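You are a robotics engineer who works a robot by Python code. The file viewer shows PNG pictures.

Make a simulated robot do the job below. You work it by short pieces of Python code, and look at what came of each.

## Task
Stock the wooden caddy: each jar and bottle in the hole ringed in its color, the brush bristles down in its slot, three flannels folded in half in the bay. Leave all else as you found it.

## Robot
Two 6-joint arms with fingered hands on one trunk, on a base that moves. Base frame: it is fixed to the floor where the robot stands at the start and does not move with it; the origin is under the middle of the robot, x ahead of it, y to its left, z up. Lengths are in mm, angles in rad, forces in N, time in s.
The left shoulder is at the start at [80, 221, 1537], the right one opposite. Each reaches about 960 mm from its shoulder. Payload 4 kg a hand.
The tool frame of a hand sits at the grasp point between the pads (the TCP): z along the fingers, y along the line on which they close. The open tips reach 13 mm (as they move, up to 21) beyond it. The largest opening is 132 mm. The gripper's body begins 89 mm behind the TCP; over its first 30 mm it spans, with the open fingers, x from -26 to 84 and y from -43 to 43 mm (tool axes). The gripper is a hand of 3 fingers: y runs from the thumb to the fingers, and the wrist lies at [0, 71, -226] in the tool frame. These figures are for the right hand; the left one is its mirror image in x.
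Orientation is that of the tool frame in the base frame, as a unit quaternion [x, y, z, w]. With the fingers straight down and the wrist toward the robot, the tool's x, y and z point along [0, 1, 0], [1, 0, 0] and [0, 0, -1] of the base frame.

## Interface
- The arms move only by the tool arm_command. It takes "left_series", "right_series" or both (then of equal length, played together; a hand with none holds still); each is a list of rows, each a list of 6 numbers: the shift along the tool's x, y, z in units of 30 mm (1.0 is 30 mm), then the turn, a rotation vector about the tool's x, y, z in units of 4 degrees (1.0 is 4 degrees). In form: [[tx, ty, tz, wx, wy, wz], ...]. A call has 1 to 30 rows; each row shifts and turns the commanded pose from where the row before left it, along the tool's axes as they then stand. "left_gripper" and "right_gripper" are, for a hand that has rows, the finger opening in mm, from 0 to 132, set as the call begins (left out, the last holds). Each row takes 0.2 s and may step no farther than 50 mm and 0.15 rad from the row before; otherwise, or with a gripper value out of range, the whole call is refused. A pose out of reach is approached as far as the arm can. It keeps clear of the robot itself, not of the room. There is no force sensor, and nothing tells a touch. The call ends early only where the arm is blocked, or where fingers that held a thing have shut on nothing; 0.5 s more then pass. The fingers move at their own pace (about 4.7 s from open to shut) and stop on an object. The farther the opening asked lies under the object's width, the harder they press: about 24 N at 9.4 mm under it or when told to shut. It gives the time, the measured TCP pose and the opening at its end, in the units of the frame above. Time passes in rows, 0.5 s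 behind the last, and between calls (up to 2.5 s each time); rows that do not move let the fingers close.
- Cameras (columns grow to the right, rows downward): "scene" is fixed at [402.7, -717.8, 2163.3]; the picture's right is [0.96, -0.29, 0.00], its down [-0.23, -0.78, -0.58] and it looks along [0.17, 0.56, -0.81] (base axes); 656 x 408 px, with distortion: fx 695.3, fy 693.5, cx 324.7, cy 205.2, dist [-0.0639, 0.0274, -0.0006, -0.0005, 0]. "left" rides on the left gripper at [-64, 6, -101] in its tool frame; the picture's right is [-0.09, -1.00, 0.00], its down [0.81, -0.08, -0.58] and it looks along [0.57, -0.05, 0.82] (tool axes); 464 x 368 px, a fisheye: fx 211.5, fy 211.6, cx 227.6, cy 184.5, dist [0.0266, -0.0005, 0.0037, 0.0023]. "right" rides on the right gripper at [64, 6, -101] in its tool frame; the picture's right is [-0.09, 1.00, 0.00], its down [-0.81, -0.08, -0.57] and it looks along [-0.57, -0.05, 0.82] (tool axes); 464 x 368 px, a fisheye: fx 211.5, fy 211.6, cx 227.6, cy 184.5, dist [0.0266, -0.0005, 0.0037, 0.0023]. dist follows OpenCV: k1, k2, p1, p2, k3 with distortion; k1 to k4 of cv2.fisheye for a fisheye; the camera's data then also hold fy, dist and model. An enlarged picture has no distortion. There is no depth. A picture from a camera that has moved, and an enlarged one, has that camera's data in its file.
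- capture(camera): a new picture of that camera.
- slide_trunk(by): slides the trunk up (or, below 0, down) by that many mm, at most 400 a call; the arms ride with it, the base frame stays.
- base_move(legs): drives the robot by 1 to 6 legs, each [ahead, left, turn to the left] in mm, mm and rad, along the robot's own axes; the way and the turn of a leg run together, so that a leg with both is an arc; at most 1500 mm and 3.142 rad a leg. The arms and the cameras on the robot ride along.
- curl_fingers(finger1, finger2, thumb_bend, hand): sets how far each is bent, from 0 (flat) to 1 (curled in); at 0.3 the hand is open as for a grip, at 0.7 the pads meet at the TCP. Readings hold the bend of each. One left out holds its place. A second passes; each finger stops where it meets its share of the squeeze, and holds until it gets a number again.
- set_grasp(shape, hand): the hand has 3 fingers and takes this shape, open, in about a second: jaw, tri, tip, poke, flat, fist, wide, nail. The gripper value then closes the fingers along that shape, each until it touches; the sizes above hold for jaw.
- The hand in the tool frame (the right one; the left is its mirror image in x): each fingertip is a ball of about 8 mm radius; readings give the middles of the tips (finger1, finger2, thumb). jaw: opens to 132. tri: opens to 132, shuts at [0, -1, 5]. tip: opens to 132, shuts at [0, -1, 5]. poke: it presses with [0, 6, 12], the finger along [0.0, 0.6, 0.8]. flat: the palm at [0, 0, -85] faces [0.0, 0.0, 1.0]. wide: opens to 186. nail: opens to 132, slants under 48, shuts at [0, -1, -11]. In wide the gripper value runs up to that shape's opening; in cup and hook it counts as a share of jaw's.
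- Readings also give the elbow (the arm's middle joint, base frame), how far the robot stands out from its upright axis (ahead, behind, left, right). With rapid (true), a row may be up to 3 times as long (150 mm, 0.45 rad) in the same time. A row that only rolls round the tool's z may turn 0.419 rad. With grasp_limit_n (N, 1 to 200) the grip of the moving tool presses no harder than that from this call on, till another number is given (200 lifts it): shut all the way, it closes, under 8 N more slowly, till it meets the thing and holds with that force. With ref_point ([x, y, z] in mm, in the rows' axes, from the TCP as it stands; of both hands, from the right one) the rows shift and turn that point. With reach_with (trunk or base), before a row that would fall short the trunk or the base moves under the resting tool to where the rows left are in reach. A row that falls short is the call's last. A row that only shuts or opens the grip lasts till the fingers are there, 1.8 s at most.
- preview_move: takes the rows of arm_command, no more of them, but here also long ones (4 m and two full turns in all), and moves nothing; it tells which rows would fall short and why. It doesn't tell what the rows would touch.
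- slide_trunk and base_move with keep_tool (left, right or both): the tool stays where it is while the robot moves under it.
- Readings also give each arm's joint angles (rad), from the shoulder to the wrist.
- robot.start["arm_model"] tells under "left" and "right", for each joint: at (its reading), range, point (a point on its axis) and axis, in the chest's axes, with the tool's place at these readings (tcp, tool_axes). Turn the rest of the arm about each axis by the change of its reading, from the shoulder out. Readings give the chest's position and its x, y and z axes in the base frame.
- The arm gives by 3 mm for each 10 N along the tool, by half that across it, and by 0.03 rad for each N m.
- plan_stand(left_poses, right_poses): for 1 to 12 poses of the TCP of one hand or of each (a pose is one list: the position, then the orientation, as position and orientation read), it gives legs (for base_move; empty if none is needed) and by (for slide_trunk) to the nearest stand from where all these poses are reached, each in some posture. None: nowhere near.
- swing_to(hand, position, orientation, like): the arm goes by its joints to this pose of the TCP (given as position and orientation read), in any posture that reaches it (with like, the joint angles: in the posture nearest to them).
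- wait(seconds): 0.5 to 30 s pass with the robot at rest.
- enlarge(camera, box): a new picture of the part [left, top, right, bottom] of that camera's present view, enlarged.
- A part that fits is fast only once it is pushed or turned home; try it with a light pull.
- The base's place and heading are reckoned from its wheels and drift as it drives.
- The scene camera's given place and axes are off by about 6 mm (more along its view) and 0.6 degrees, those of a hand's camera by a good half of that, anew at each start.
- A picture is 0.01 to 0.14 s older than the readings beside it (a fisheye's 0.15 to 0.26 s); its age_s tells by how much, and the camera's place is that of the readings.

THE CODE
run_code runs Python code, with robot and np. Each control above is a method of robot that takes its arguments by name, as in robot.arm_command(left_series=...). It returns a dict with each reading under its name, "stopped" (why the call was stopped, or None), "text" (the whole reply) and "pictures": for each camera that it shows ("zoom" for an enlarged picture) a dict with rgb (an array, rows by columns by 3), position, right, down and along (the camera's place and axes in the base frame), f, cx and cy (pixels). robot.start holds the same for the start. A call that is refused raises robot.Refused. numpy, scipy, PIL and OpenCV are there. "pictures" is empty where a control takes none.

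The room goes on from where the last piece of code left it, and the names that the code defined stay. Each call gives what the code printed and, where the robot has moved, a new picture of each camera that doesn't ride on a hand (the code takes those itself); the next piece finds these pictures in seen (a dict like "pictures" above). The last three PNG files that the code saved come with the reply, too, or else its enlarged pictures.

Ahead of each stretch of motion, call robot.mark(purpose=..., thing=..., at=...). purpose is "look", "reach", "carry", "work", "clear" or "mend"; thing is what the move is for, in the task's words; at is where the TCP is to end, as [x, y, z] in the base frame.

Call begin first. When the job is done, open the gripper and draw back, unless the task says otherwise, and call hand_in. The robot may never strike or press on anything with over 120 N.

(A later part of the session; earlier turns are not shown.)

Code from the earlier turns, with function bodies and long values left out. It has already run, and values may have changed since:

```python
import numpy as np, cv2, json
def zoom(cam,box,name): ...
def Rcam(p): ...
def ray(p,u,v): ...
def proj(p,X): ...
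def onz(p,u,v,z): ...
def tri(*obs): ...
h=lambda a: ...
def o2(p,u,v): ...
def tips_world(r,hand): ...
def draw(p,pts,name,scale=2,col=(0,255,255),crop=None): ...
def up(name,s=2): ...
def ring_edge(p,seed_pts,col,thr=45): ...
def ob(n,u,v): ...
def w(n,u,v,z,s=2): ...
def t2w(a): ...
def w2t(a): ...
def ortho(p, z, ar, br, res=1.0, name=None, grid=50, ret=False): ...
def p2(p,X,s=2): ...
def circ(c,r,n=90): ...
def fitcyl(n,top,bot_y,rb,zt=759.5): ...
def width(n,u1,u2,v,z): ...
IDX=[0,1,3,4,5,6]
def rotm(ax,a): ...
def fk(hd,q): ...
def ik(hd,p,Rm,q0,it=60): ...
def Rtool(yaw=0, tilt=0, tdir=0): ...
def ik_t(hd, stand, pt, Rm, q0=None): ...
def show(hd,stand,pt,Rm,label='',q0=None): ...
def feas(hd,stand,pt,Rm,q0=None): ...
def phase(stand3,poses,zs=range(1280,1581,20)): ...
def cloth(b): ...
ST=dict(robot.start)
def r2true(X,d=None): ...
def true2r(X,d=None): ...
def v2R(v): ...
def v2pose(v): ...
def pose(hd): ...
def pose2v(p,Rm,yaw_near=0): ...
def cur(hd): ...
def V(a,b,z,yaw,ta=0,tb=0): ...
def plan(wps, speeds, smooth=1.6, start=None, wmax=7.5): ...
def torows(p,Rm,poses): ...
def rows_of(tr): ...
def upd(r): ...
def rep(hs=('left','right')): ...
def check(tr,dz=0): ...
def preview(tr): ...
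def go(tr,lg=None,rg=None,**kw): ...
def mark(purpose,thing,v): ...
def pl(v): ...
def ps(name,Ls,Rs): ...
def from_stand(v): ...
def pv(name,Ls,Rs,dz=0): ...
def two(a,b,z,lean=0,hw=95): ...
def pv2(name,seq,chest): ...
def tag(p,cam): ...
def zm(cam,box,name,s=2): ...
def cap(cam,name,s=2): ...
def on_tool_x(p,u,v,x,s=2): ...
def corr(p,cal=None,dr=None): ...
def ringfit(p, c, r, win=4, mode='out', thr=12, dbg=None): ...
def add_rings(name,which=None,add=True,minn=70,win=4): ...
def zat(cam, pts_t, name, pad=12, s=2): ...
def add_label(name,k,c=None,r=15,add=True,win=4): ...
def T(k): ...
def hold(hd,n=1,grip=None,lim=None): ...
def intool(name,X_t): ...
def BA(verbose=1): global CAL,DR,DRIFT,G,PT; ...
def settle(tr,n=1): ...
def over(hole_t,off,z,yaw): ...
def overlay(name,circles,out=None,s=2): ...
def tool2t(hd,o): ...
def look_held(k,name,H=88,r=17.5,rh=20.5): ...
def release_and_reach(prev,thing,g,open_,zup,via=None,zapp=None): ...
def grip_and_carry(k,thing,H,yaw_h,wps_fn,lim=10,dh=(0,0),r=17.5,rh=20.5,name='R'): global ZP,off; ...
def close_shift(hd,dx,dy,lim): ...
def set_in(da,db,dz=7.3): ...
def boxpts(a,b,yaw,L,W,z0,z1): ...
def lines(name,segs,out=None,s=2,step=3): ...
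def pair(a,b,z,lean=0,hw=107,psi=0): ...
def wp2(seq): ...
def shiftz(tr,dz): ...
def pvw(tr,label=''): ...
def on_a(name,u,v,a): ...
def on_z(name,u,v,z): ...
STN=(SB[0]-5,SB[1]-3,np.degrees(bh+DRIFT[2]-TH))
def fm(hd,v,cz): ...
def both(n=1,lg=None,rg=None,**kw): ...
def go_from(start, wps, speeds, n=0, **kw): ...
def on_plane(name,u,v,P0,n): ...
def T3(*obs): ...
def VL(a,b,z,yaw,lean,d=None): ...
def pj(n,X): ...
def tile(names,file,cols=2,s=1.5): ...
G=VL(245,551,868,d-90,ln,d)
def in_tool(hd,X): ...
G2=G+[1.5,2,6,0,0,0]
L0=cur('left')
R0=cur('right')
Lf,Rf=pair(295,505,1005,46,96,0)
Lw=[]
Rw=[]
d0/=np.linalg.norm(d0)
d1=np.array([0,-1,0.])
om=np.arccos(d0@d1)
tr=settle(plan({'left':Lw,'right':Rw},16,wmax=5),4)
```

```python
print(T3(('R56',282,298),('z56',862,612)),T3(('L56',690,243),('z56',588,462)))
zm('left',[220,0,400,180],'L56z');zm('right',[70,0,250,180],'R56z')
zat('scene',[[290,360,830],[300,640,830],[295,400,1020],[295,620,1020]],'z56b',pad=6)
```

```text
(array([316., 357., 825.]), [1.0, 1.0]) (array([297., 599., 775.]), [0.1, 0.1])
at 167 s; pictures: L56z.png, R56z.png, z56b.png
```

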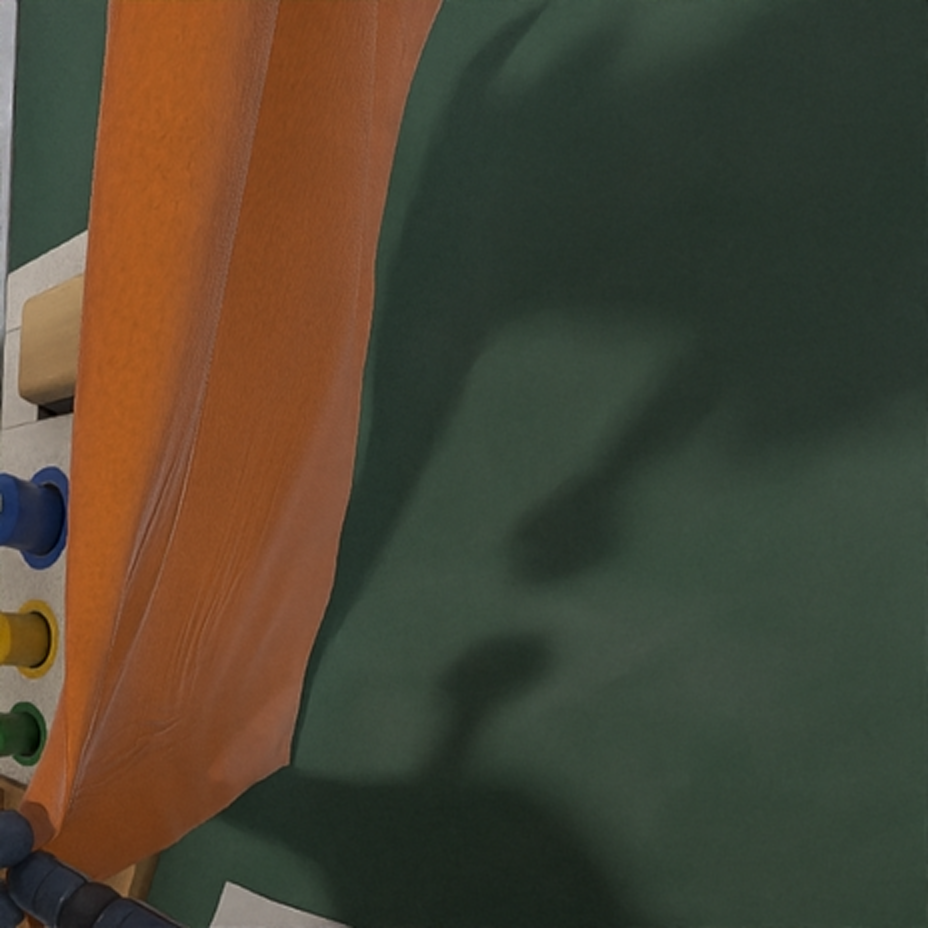

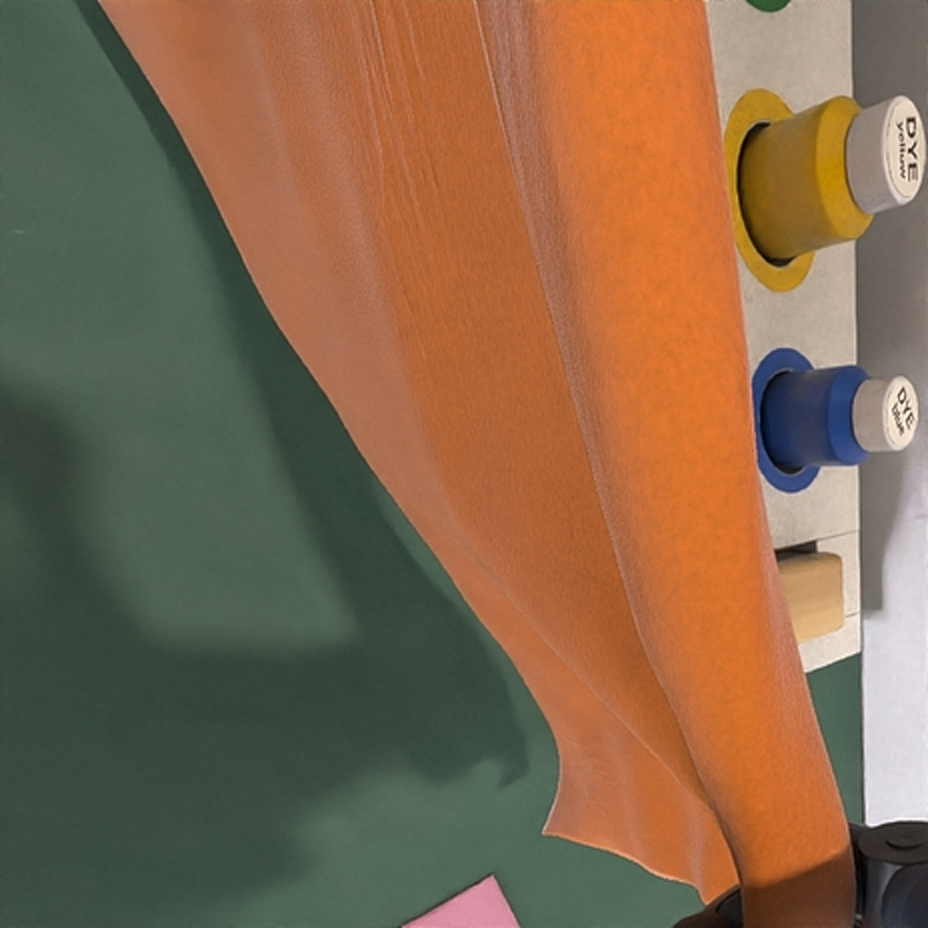

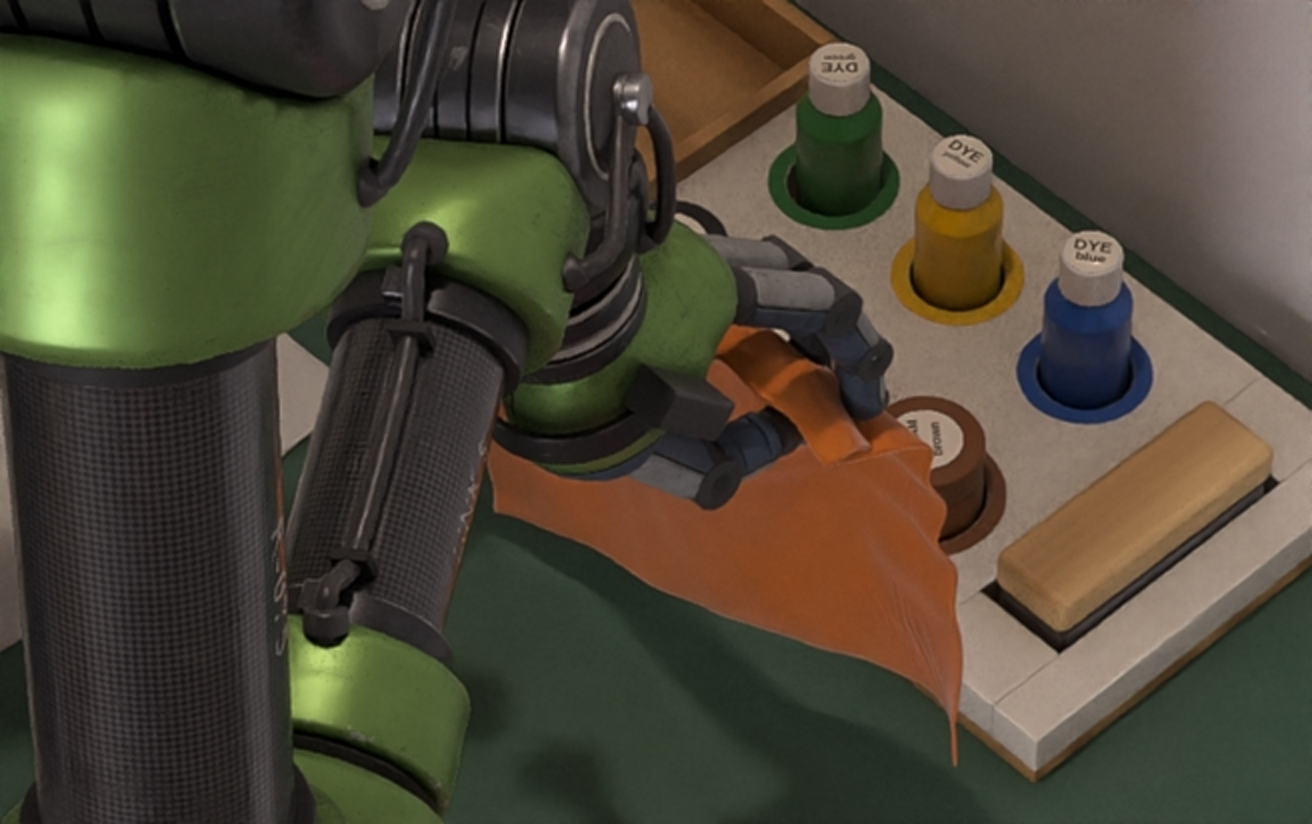

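```python
def fms(hd,v,da,cz,db=0):
    m,q,pts=feas(hd,(STN[0]+da,STN[1]+db,cz),v[:3],v2R(v)); return m
for da in (-120,-160,-200):
  for cz in (1532,1490,1450):
    out=[]
    for l,r in [(V(70,585,990,0,46),V(70,391,951,0,46)),(V(180,585,885,0,30),V(160,391,865,0,30)),(V(296,585,785,0,12),V(257,391,785,0,12)),(V(340,610,772,0,15),V(340,390,772,0,15)),pair(200,500,772,0),pair(215,500,900,25)]:
        out.append('%.2f/%.2f'%(fms('left',l,da,cz),fms('right',r,da,cz)))
    print(da,cz,out)
# body clearance: equivalents at the present stand
for a in (250,230,210,190):
    tr=plan({'left':[V(a,585,990,0,46)],'right':[V(a,391,951,0,44,-4)]},20)
    pvw(tr,str(a))
```

```text
Traceback (most recent call last):
  File "code107", line 7, in <module>
    out.append('%.2f/%.2f'%(fms('left',l,da,cz),fms('right',r,da,cz)))
                            ~~~^^^^^^^^^^^^^^^^
  File "code107", line 2, in fms
    m,q,pts=feas(hd,(STN[0]+da,STN[1]+db,cz),v[:3],v2R(v)); return m
            ~~~~^^^^^^^^^^^^^^^^^^^^^^^^^^^^^^^^^^^^^^^^^^
  File "code15", line 14, in feas
    q,e,mar,pts=ik_t(hd,stand,pt,Rm,q0)
                ~~~~^^^^^^^^^^^^^^^^^^^
  File "code13", line 37, in ik_t
    Rb=Rot.from_euler('z',stand[2],degrees=True).as_matrix(); c=np.array([stand[0],stand[1],stand[3]])+Rb@[6,3,0]
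                                                                                            ~~~~~^^^
IndexError: tuple index out of range
at 167 s; pictures: none, as the robot has not moved
```

```python
def fms(hd,v,da,cz,db=0):
    m,q,pts=feas(hd,(STN[0]+da,STN[1]+db,STN[2],cz),v[:3],v2R(v)); return m
for da in (-120,-160,-200):
  for cz in (1532,1490,1450):
    out=[]
    for l,r in [(V(70,585,990,0,46),V(70,391,951,0,46)),(V(180,585,885,0,30),V(160,391,865,0,30)),(V(296,585,785,0,12),V(257,391,785,0,12)),(V(340,610,772,0,15),V(340,390,772,0,15)),pair(200,500,772,0),pair(215,500,900,25)]:
        out.append('%.2f/%.2f'%(fms('left',l,da,cz),fms('right',r,da,cz)))
    print(da,cz,out)
for a in (250,230,210,190):
    tr=plan({'left':[V(a,585,990,0,46)],'right':[V(a,391,951,0,44,-4)]},20)
    pvw(tr,str(a))
```

```text
-120 1532 ['0.11/0.13', '0.27/0.26', '0.21/0.31', '-0.03/0.07', '0.22/0.19', '0.15/0.14']
-120 1490 ['0.07/0.08', '0.17/0.22', '0.25/0.16', '0.23/0.25', '0.05/0.03', '0.02/0.02']
-120 1450 ['0.03/0.04', '0.06/0.12', '0.11/0.04', '0.23/0.21', '-0.12/-0.16', '-0.15/-0.16']
-160 1532 ['0.12/0.14', '0.29/0.29', '-0.04/0.25', '-0.16/-0.13', '0.18/0.21', '0.15/0.14']
-160 1490 ['0.08/0.10', '0.16/0.22', '0.22/0.21', '-0.02/0.10', '0.10/0.08', '0.03/0.02']
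-160 1450 ['0.05/0.06', '0.05/0.10', '0.17/0.07', '0.22/0.24', '-0.07/-0.10', '-0.14/-0.16']
-200 1532 ['0.14/0.15', '0.29/0.32', '-0.17/0.11', '-0.29/-0.26', '-0.08/-0.05', '0.16/0.15']
-200 1490 ['0.10/0.11', '0.16/0.21', '-0.04/0.26', '-0.16/-0.14', '0.20/0.16', '0.04/0.03']
-200 1450 ['0.07/0.08', '0.05/0.09', '0.21/0.13', '-0.05/-0.01', '0.02/-0.01', '-0.12/-0.14']
250 every row is in reach
230 every row is in reach
210 every row is in reach
190 every row is in reach
at 167 s; pictures: scene
```

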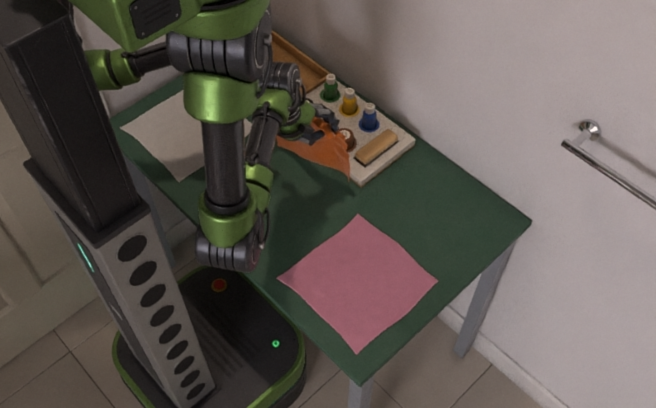

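```python
for a in (160,130,100,85):
  for ln in (30,40,52):
    tr=plan({'left':[V(a,590,990,0,ln)],'right':[V(a,396,951,0,ln,-4)]},20)
    r=robot.preview_move(**rows_of(tr)); print(a,ln,r['text'].replace('\n',' | ')[:330] if 'every row' not in r['text'] else 'ok')
```

```text
160 30 ok
160 40 ok
160 52 ok
130 30 ok
130 40 ok
130 52 ok
100 30 ok
100 40 ok
100 52 ok
85 30 ok
85 40 ok
85 52 ok
at 167 s; pictures: scene
```

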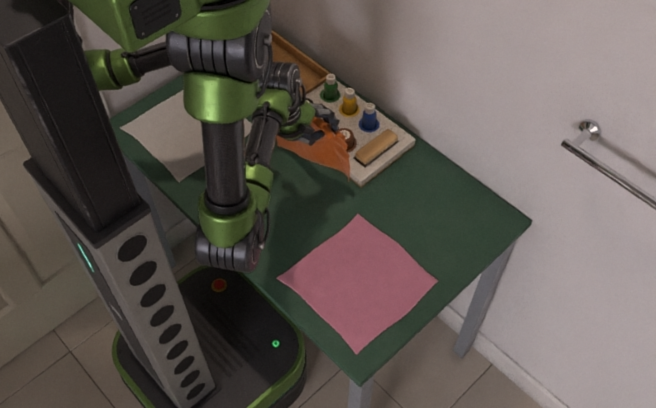

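```python
def elb(tr,dz=0):
    C=np.array(ST['chest position'])+[0,0,dz]; A=np.array(ST['chest axes']).T; out={}
    for hd in tr:
        q=np.array(ST[hd+'_joint angles']); E=[]
        for v in tr[hd]:
            p,Rm=v2pose(v); q,e,mar=ik(hd,A.T@(p-C),A.T@Rm,q)
            pts=w2t(r2true(fk(hd,q)[2]@A.T+C)); E.append(np.r_[pts[2],pts[4],q[IDX],mar.min(),e])
        out[hd]=np.array(E)
    return out
np.set_printoptions(linewidth=200,suppress=True)
print('now elbow',w2t(r2true(ST['left_elbow'])).round(0),w2t(r2true(ST['right_elbow'])).round(0))
for a,ln in ((85,30),(85,40),(100,32),(100,24)):
    tr=plan({'left':[V(a,590,990,0,ln)],'right':[V(a,396,951,0,ln,-4)]},20)
    E=elb(tr)
    for hd in E: print(a,ln,hd,E[hd][0,:6].round(0),'->',E[hd][-1,:6].round(0),E[hd][-1,6:].round(2),'min margin',E[hd][:,12].min().round(2))
```

```text
now elbow [-101.  794. 1170.] [ -98.  234. 1170.]
85 30 left [-104.  793. 1171.  177.  600. 1213.] -> [ -82.  914. 1208.   33.  590. 1221.] [-1.23 -0.63  2.35  0.17 -1.77  1.26  0.21  0.  ] min margin 0.21
85 30 right [-101.  233. 1170.  178.  430. 1210.] -> [-100.   97. 1220.   34.  412. 1181.] [-1.17 -0.7   2.26  0.14 -1.69  1.2   0.3   0.  ] min margin 0.23
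85 40 left [-105.  794. 1171.  176.  600. 1212.] -> [ -34.  933. 1213.   -6.  590. 1208.] [-1.49 -0.66  2.33  0.   -1.67  1.49  0.24  0.  ] min margin 0.24
85 40 right [-102.  232. 1170.  177.  430. 1209.] -> [ -38.   74. 1225.   -6.  412. 1169.] [-1.47 -0.72  2.24 -0.   -1.58  1.5   0.33  0.  ] min margin 0.24
100 32 left [-104.  793. 1171.  177.  600. 1213.] -> [ -89.  909. 1207.   40.  590. 1219.] [-1.19 -0.63  2.34  0.13 -1.77  1.21  0.22  0.  ] min margin 0.22
100 32 right [-102.  232. 1170.  177.  430. 1210.] -> [-108.  104. 1218.   41.  412. 1179.] [-1.12 -0.69  2.25  0.1  -1.69  1.15  0.31  0.  ] min margin 0.24
100 24 left [-104.  793. 1170.  178.  600. 1213.] -> [-110.  880. 1198.   73.  590. 1225.] [-1.01 -0.58  2.34  0.25 -1.9   1.07  0.11  0.  ] min margin 0.1
100 24 right [-101.  233. 1169.  178.  430. 1210.] -> [-133.  138. 1208.   73.  412. 1185.] [-0.93 -0.64  2.25  0.19 -1.83  0.98  0.18  0.  ] min margin 0.16
at 167 s; pictures: none, as the robot has not moved
```

```python
Lw=[V(190,586,1005,0,34),V(76,577,1002,0,27),V(84,577,986,0,26),V(200,577,882,0,19),V(296,577,798,0,9),V(312,577,780,0,6)]
Rw=[V(190,392,975,0,34,-4),V(76,383,964,0,27,-2),V(84,383,948,0,26,-2),V(180,383,863,0,19,-1),V(260,383,794,0,9),V(273,383,780,0,6)]
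tr=plan({'left':Lw,'right':Rw},[26,24,12,22,22,14]);print(len(tr['left']))
E=elb(tr)
for hd in E: print(hd,'elbow b range',E[hd][:,1].min().round(),E[hd][:,1].max().round(),'margin',E[hd][:,12].min().round(2),E[hd][:,13].max().round(1))
print(np.linalg.norm(tr['left'][:,:3]-tr['right'][:,:3],axis=1).round(0))
if len(tr['left'])<=30: pvw(tr)
```

```text
27
left elbow b range 694.0 898.0 margin 0.11 0.0
right elbow b range 97.0 302.0 margin 0.18 0.0
[193. 193. 194. 195. 196. 197. 197. 197. 197. 198. 198. 197. 197. 197. 196. 196. 196. 196. 196. 196. 196. 196. 197. 197. 197. 198. 198.]
 every row is in reach
at 167 s; pictures: scene
```

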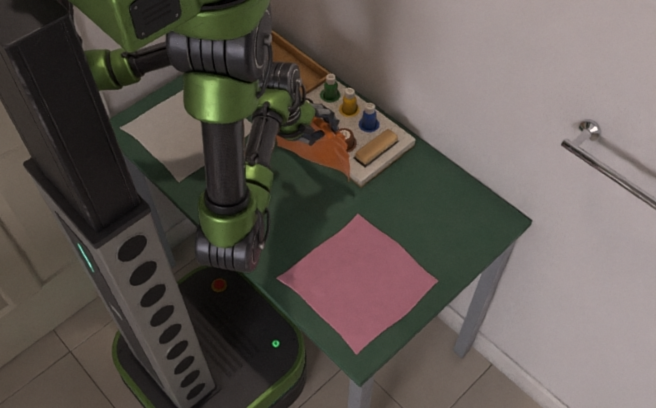

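```python
Lw=[V(190,586,1016,0,35),V(78,577,1010,0,28)]
Rw=[V(190,392,985,0,35,-4),V(78,383,971,0,28,-2)]
tr=settle(plan({'left':Lw,'right':Rw},[24,22],smooth=2.5),2)
if pvw(tr):
    mark('mend','orange flannel',Rw[-1])
    go(tr);rep()
    cap('left','L57');cap('right','R57')
    zat('scene',[[0,330,762],[200,330,762],[0,650,1020],[200,650,1020]],'z57')
```

```text
every row is in reach
  miss left [-0.9 -0.3  1.   0.3 -0.3  0.1]
  miss right [-0.7 -0.9  0.3  0.3 -0.4 -0. ]
left [  77.1  576.7 1011.     0.3   27.7    0.1] grip 6.2 q [-1.27 -0.58  2.4   0.21 -1.87  1.33] tips [[-12.4, 5.4, 3.0], [11.6, 4.5, 3.5], [-0.4, -5.3, 0.0]]
right [ 77.3 382.1 971.3   0.3  27.6  -2. ] grip 0.0 q [-1.1  -0.77  2.35  0.18 -1.71  1.12] tips [[12.5, 2.9, 5.2], [-11.5, 5.4, 5.4], [-0.6, -3.6, 4.6]]
chest z 1532.3 t 170.0
at 171 s; pictures: scene, L57.png, R57.png, z57.png
```

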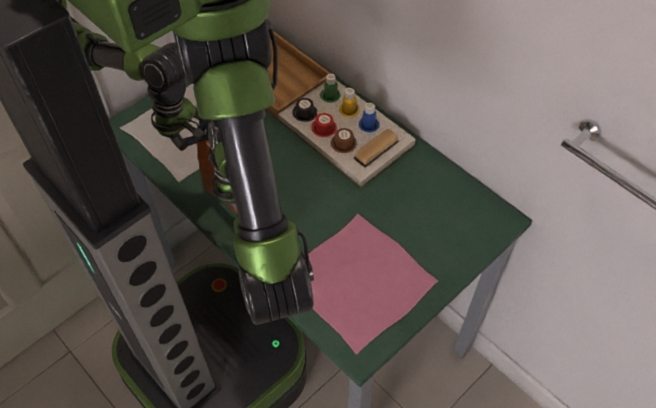

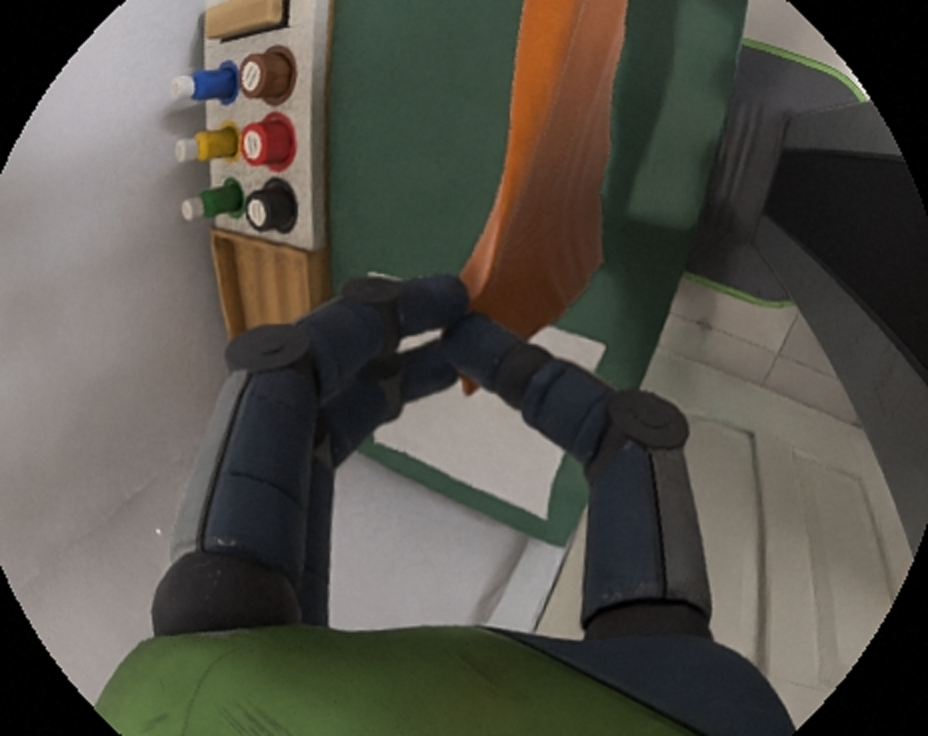

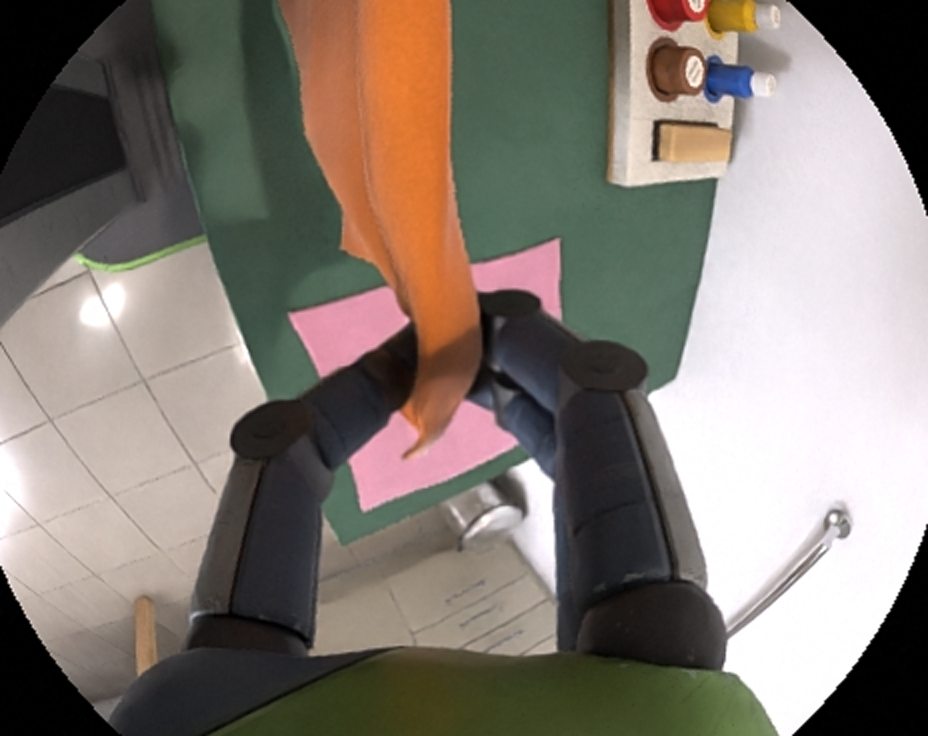

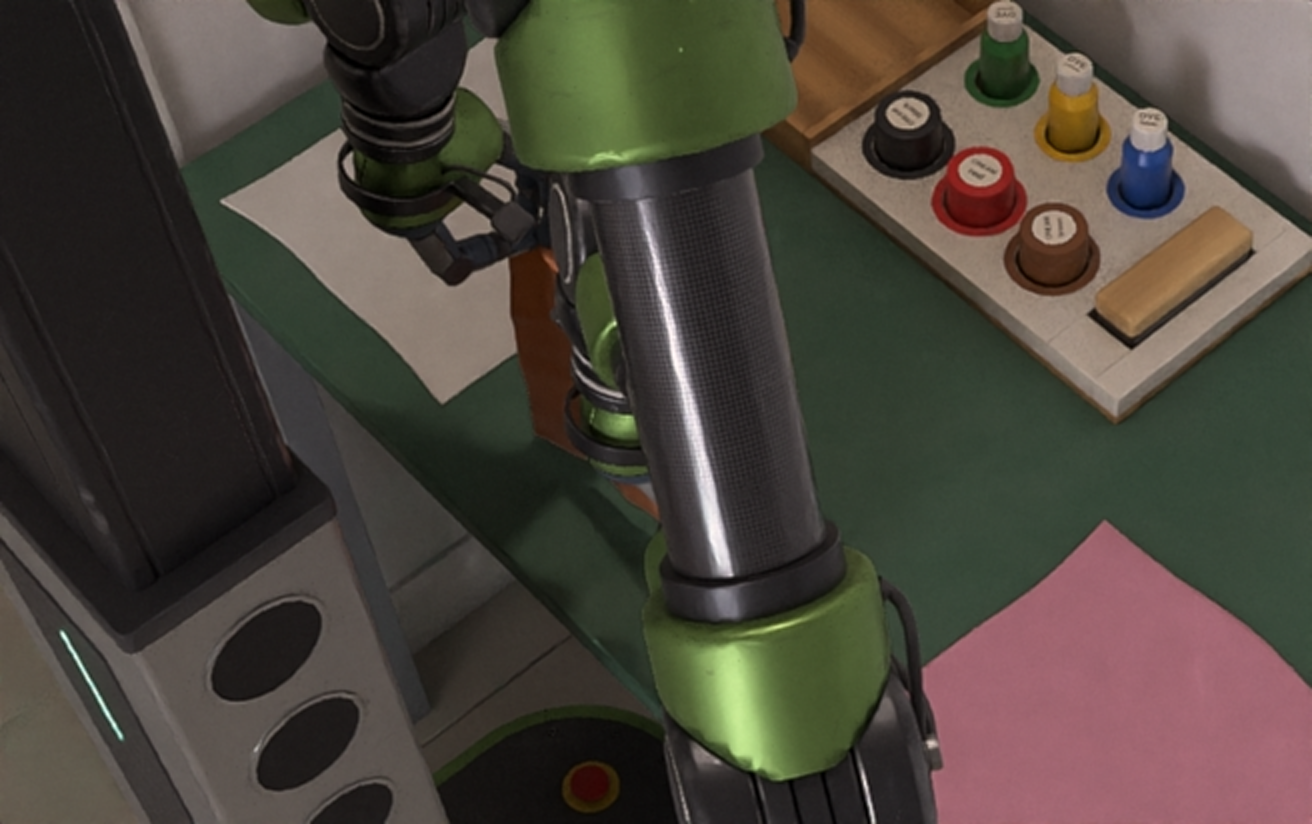

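```python
print(T3(('L57',602,262),('z57',535,432)))
for z in (775,785,795): print(z,on_z('R57',341,248,z).round(0),on_z('R57',304,125,z).round(0),on_z('R57',279,5,z).round(0),'|',on_z('L57',609,130,z).round(0),on_z('L57',626,5,z).round(0))
zm('left',[230,0,380,150],'L57z');zm('right',[100,0,250,150],'R57z')
```

```text
(array([ 65., 610., 787.]), [0.3, 0.3])
775 [ 91. 357. 775.] [ 82. 446. 775.] [ 78. 527. 775.] | [ 83. 512. 775.] [ 85. 415. 775.]
785 [ 89. 360. 785.] [ 81. 446. 785.] [ 77. 524. 785.] | [ 81. 512. 785.] [ 84. 418. 785.]
795 [ 87. 363. 795.] [ 79. 447. 795.] [ 76. 521. 795.] | [ 80. 512. 795.] [ 82. 421. 795.]
at 171 s; pictures: L57z.png, R57z.png
```

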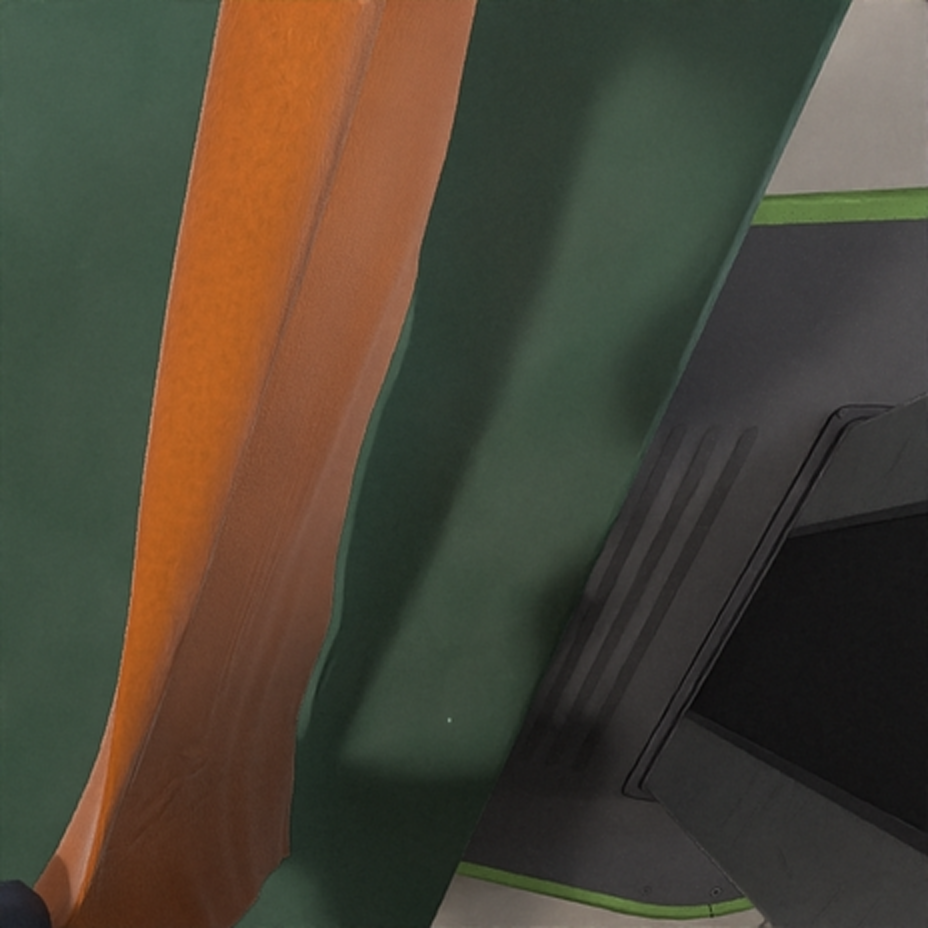

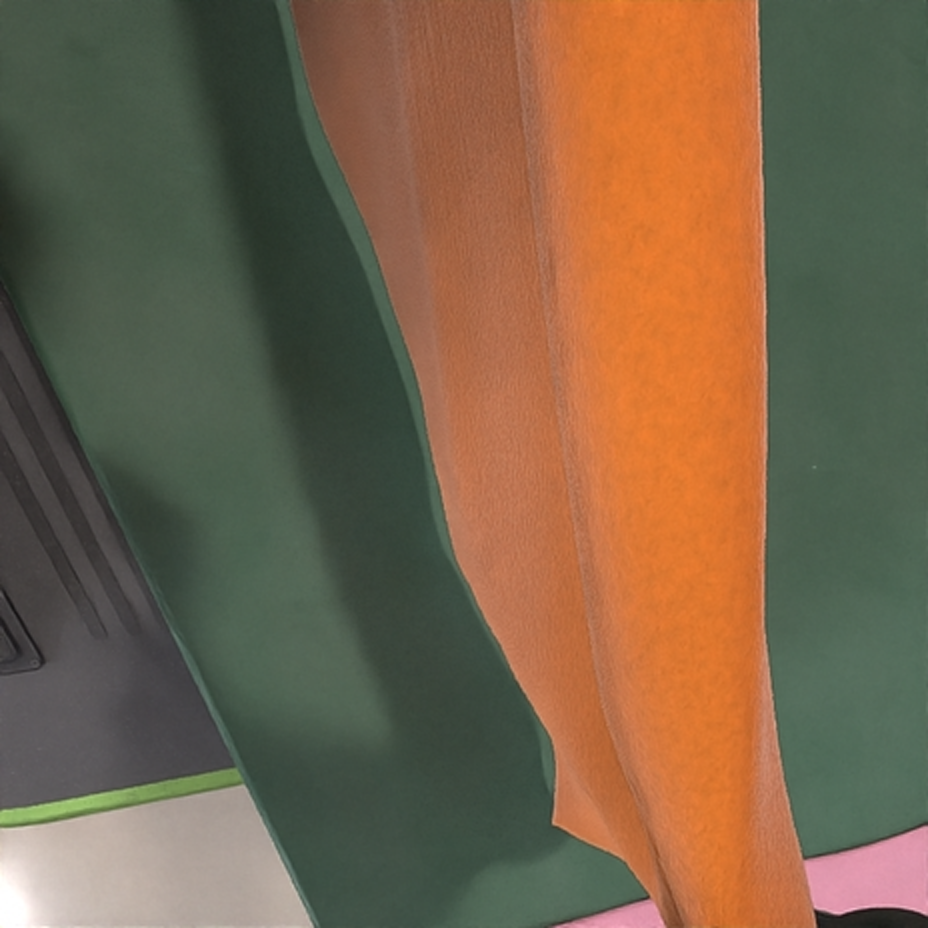

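```python
Lw=[V(74,577,990,0,27),V(98,577,975,0,26),V(205,577,880,0,19),V(300,577,798,0,9),V(316,577,780,0,6)]
Rw=[V(72,383,952,0,27,-2),V(98,383,937,0,26,-2),V(187,383,860,0,19,-1),V(266,383,793,0,9),V(279,383,780,0,6)]
tr=settle(plan({'left':Lw,'right':Rw},[12,14,22,22,14]),2)
E=elb(tr);print(E['left'][:,1].max())
if pvw(tr):
    mark('mend','orange flannel',Rw[-1])
    go(tr);rep()
    cap('left','L58');cap('right','R58')
    zat('scene',[[50,330,762],[380,330,762],[50,650,800],[380,650,800]],'z58')
```

```text
901.5868756304471
 every row is in reach
  miss left [ 1.4 -0.8  0.2 -0.3 -0.  -0.1]
  miss right [ 1.5  0.6  0.8 -0.2  0.4  0.1]
left [317.4 576.2 780.2  -0.3   6.   -0.1] grip 5.9 q [-0.4   0.17  1.03  0.22 -1.76  0.37] tips [[-12.4, 5.4, 3.0], [11.7, 3.4, 3.9], [-0.4, -5.3, 0.0]]
right [280.5 383.6 780.8  -0.2   6.4   0.1] grip 0.0 q [-0.26 -0.    1.25  0.15 -1.82  0.26] tips [[12.5, 2.9, 5.2], [-11.5, 5.4, 5.4], [-0.5, -4.5, 3.8]]
chest z 1532.3 t 175.4
at 175 s; pictures: scene, L58.png, R58.png, z58.png
```

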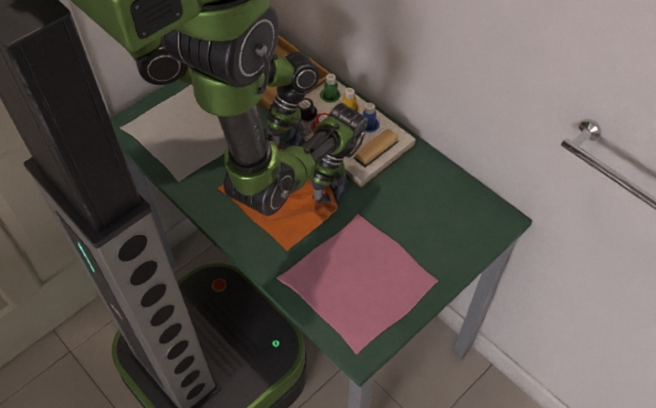

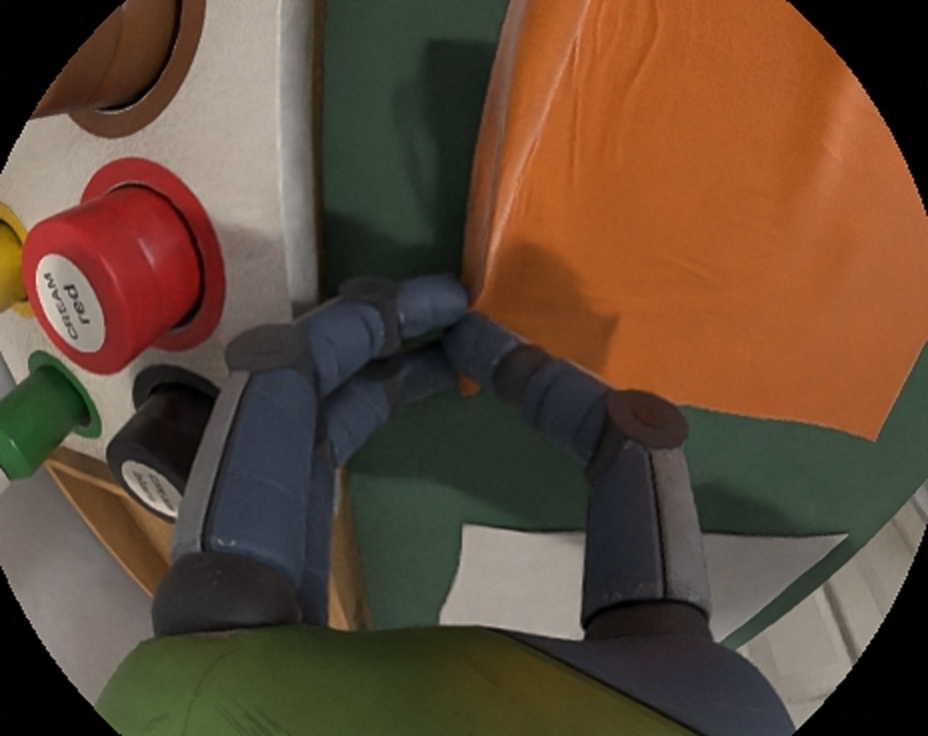

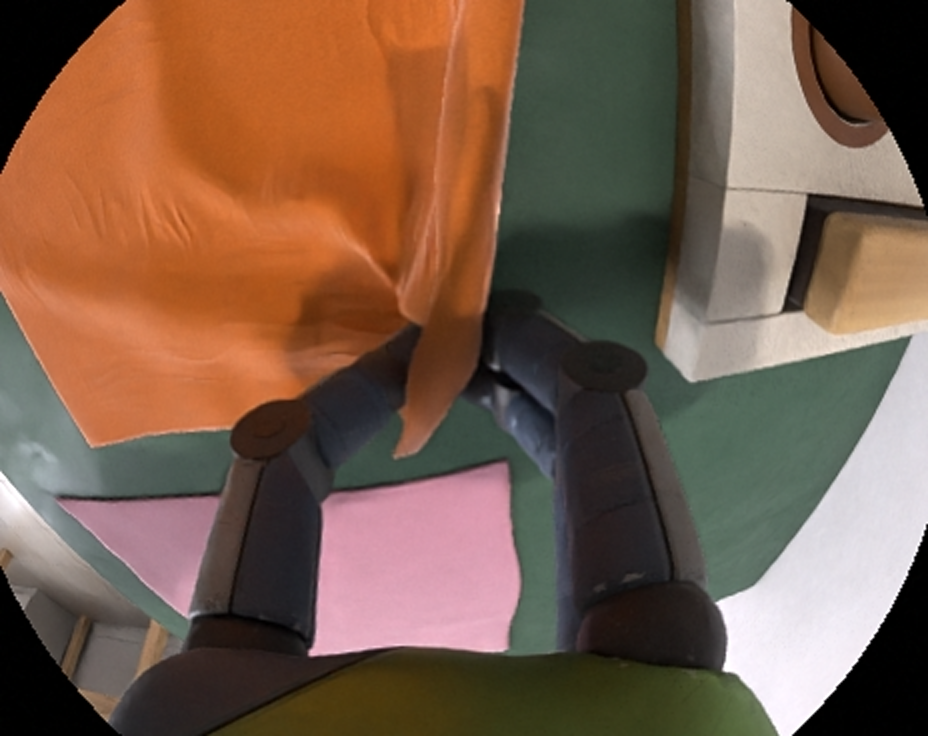

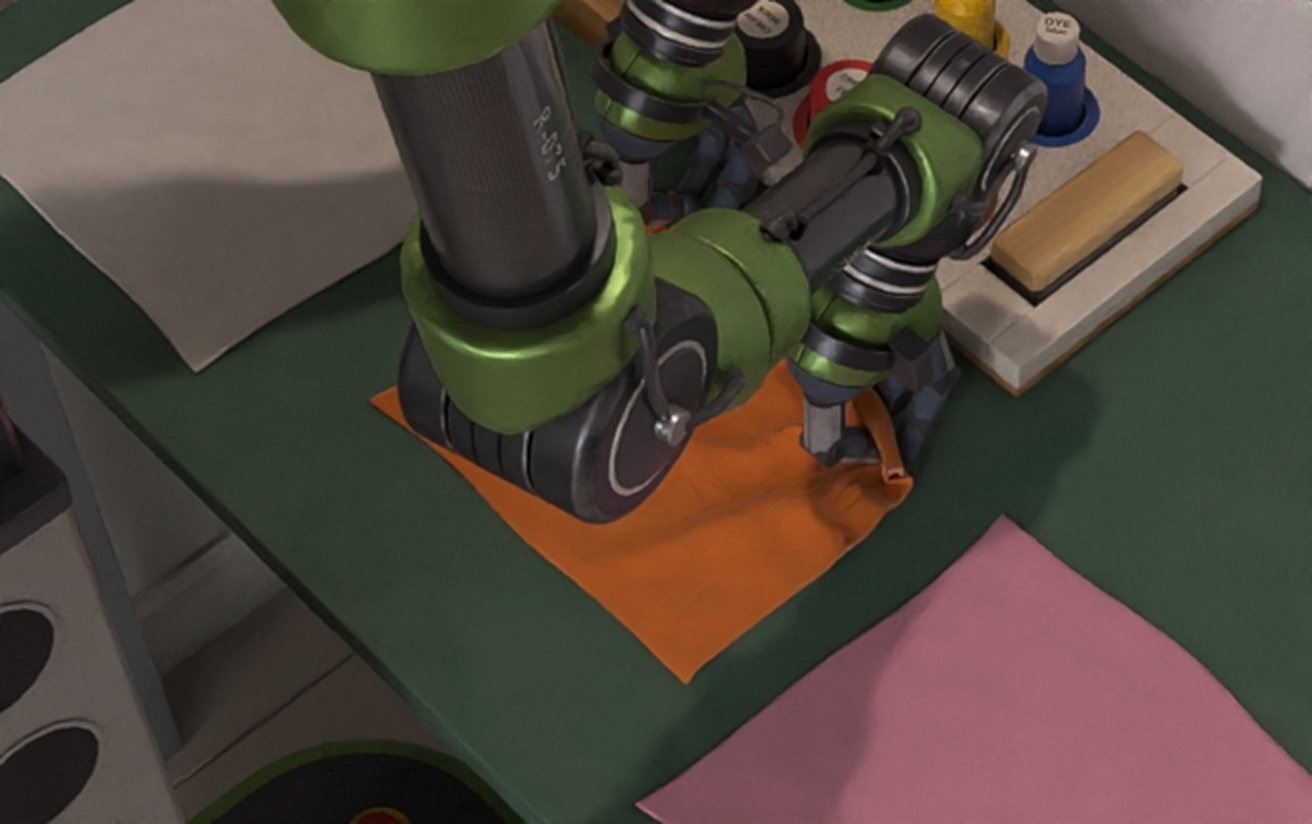

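```python
zm('left',[170,60,320,210],'L58z');zm('right',[150,80,300,240],'R58z')
zat('scene',[[240,350,762],[320,350,762],[260,440,800],[330,440,800]],'z58b',pad=3)
print([on_z('z58',u,v,762).round(0)[:2] for u,v in [(370,401),(688,683)]],on_z('L58',875,440,762).round(0),on_z('R58',92,446,762).round(0))
```

```text
[array([101., 607.]), array([108., 348.])] [101. 608. 762.] [112. 353. 762.]
at 175 s; pictures: L58z.png, R58z.png, z58b.png
```

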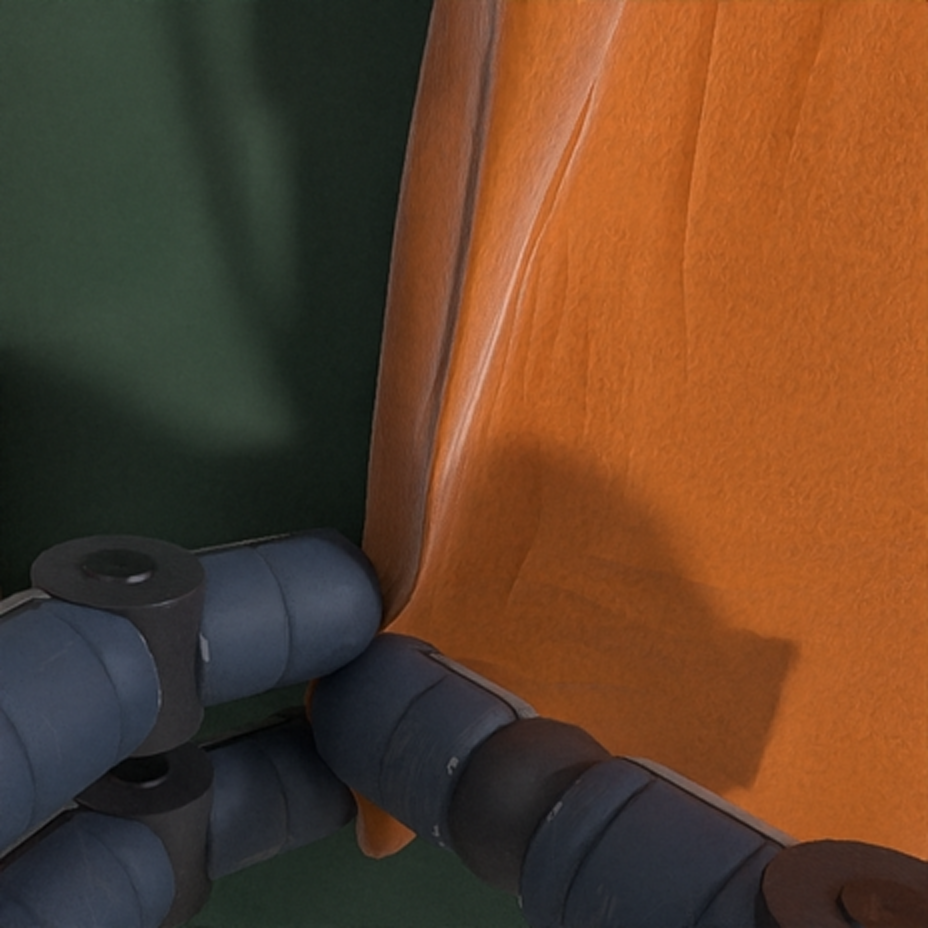

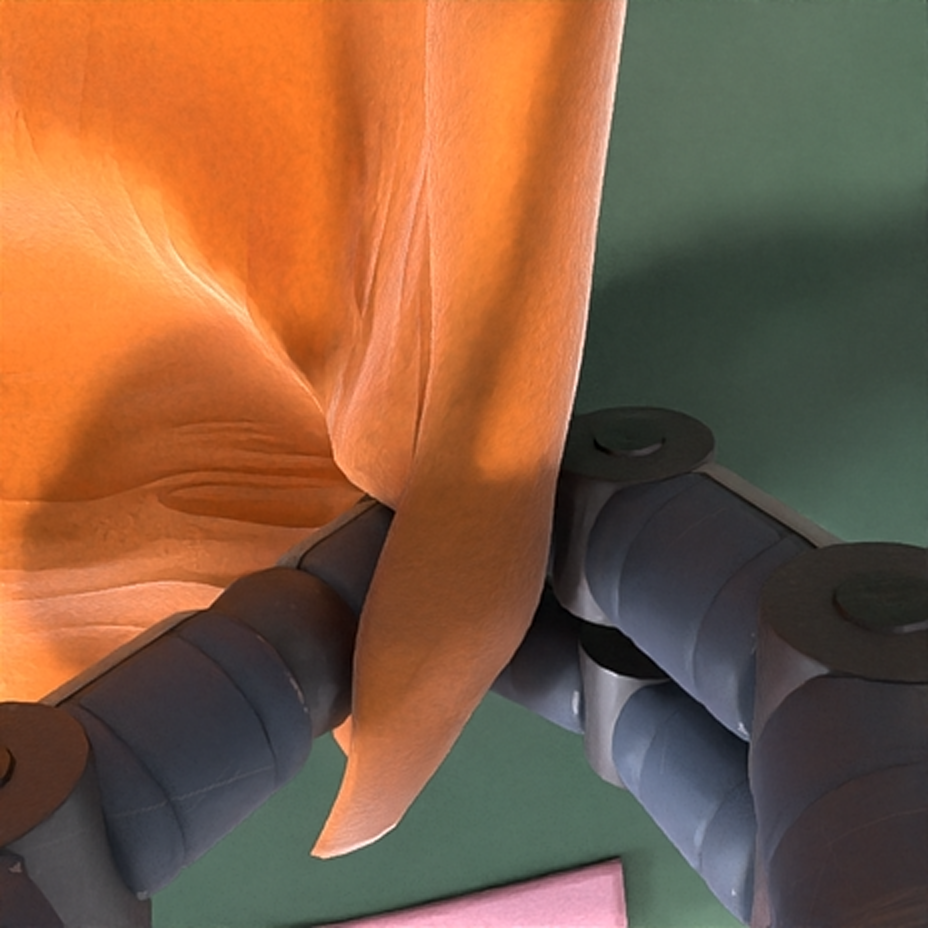

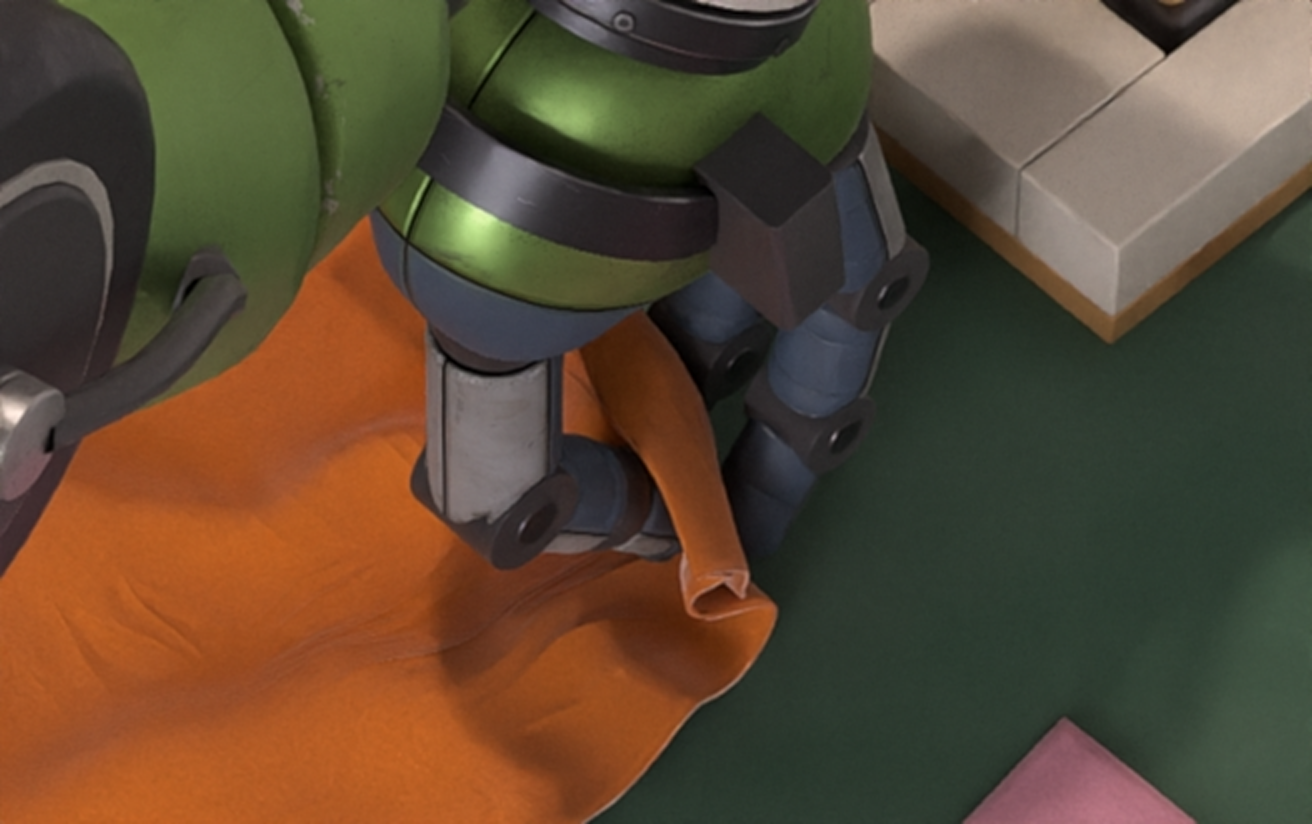

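```python
l0=cur('left');r0=cur('right')
Lw=[l0+[-10,0,8,0,0,0],l0+[-30,0,-1,0,0,0]]
Rw=[r0+[-3,0,0,0,0,0],r0+[-8,0,-1,0,0,0]]
tr=settle(plan({'left':Lw,'right':Rw},[8,9]),1)
mark('mend','orange flannel',Rw[-1])
go(tr)
cap('left','L59');zm('left',[170,60,320,210],'L59z');cap('right','R59')
```

```text
miss left [ 0.  -0.1 -0.1  0.   0.2 -0. ]
  miss right [ 0.5 -0.4 -0.3 -0.1  0.  -0. ]
at 177 s; pictures: scene, L59.png, L59z.png, R59.png
```

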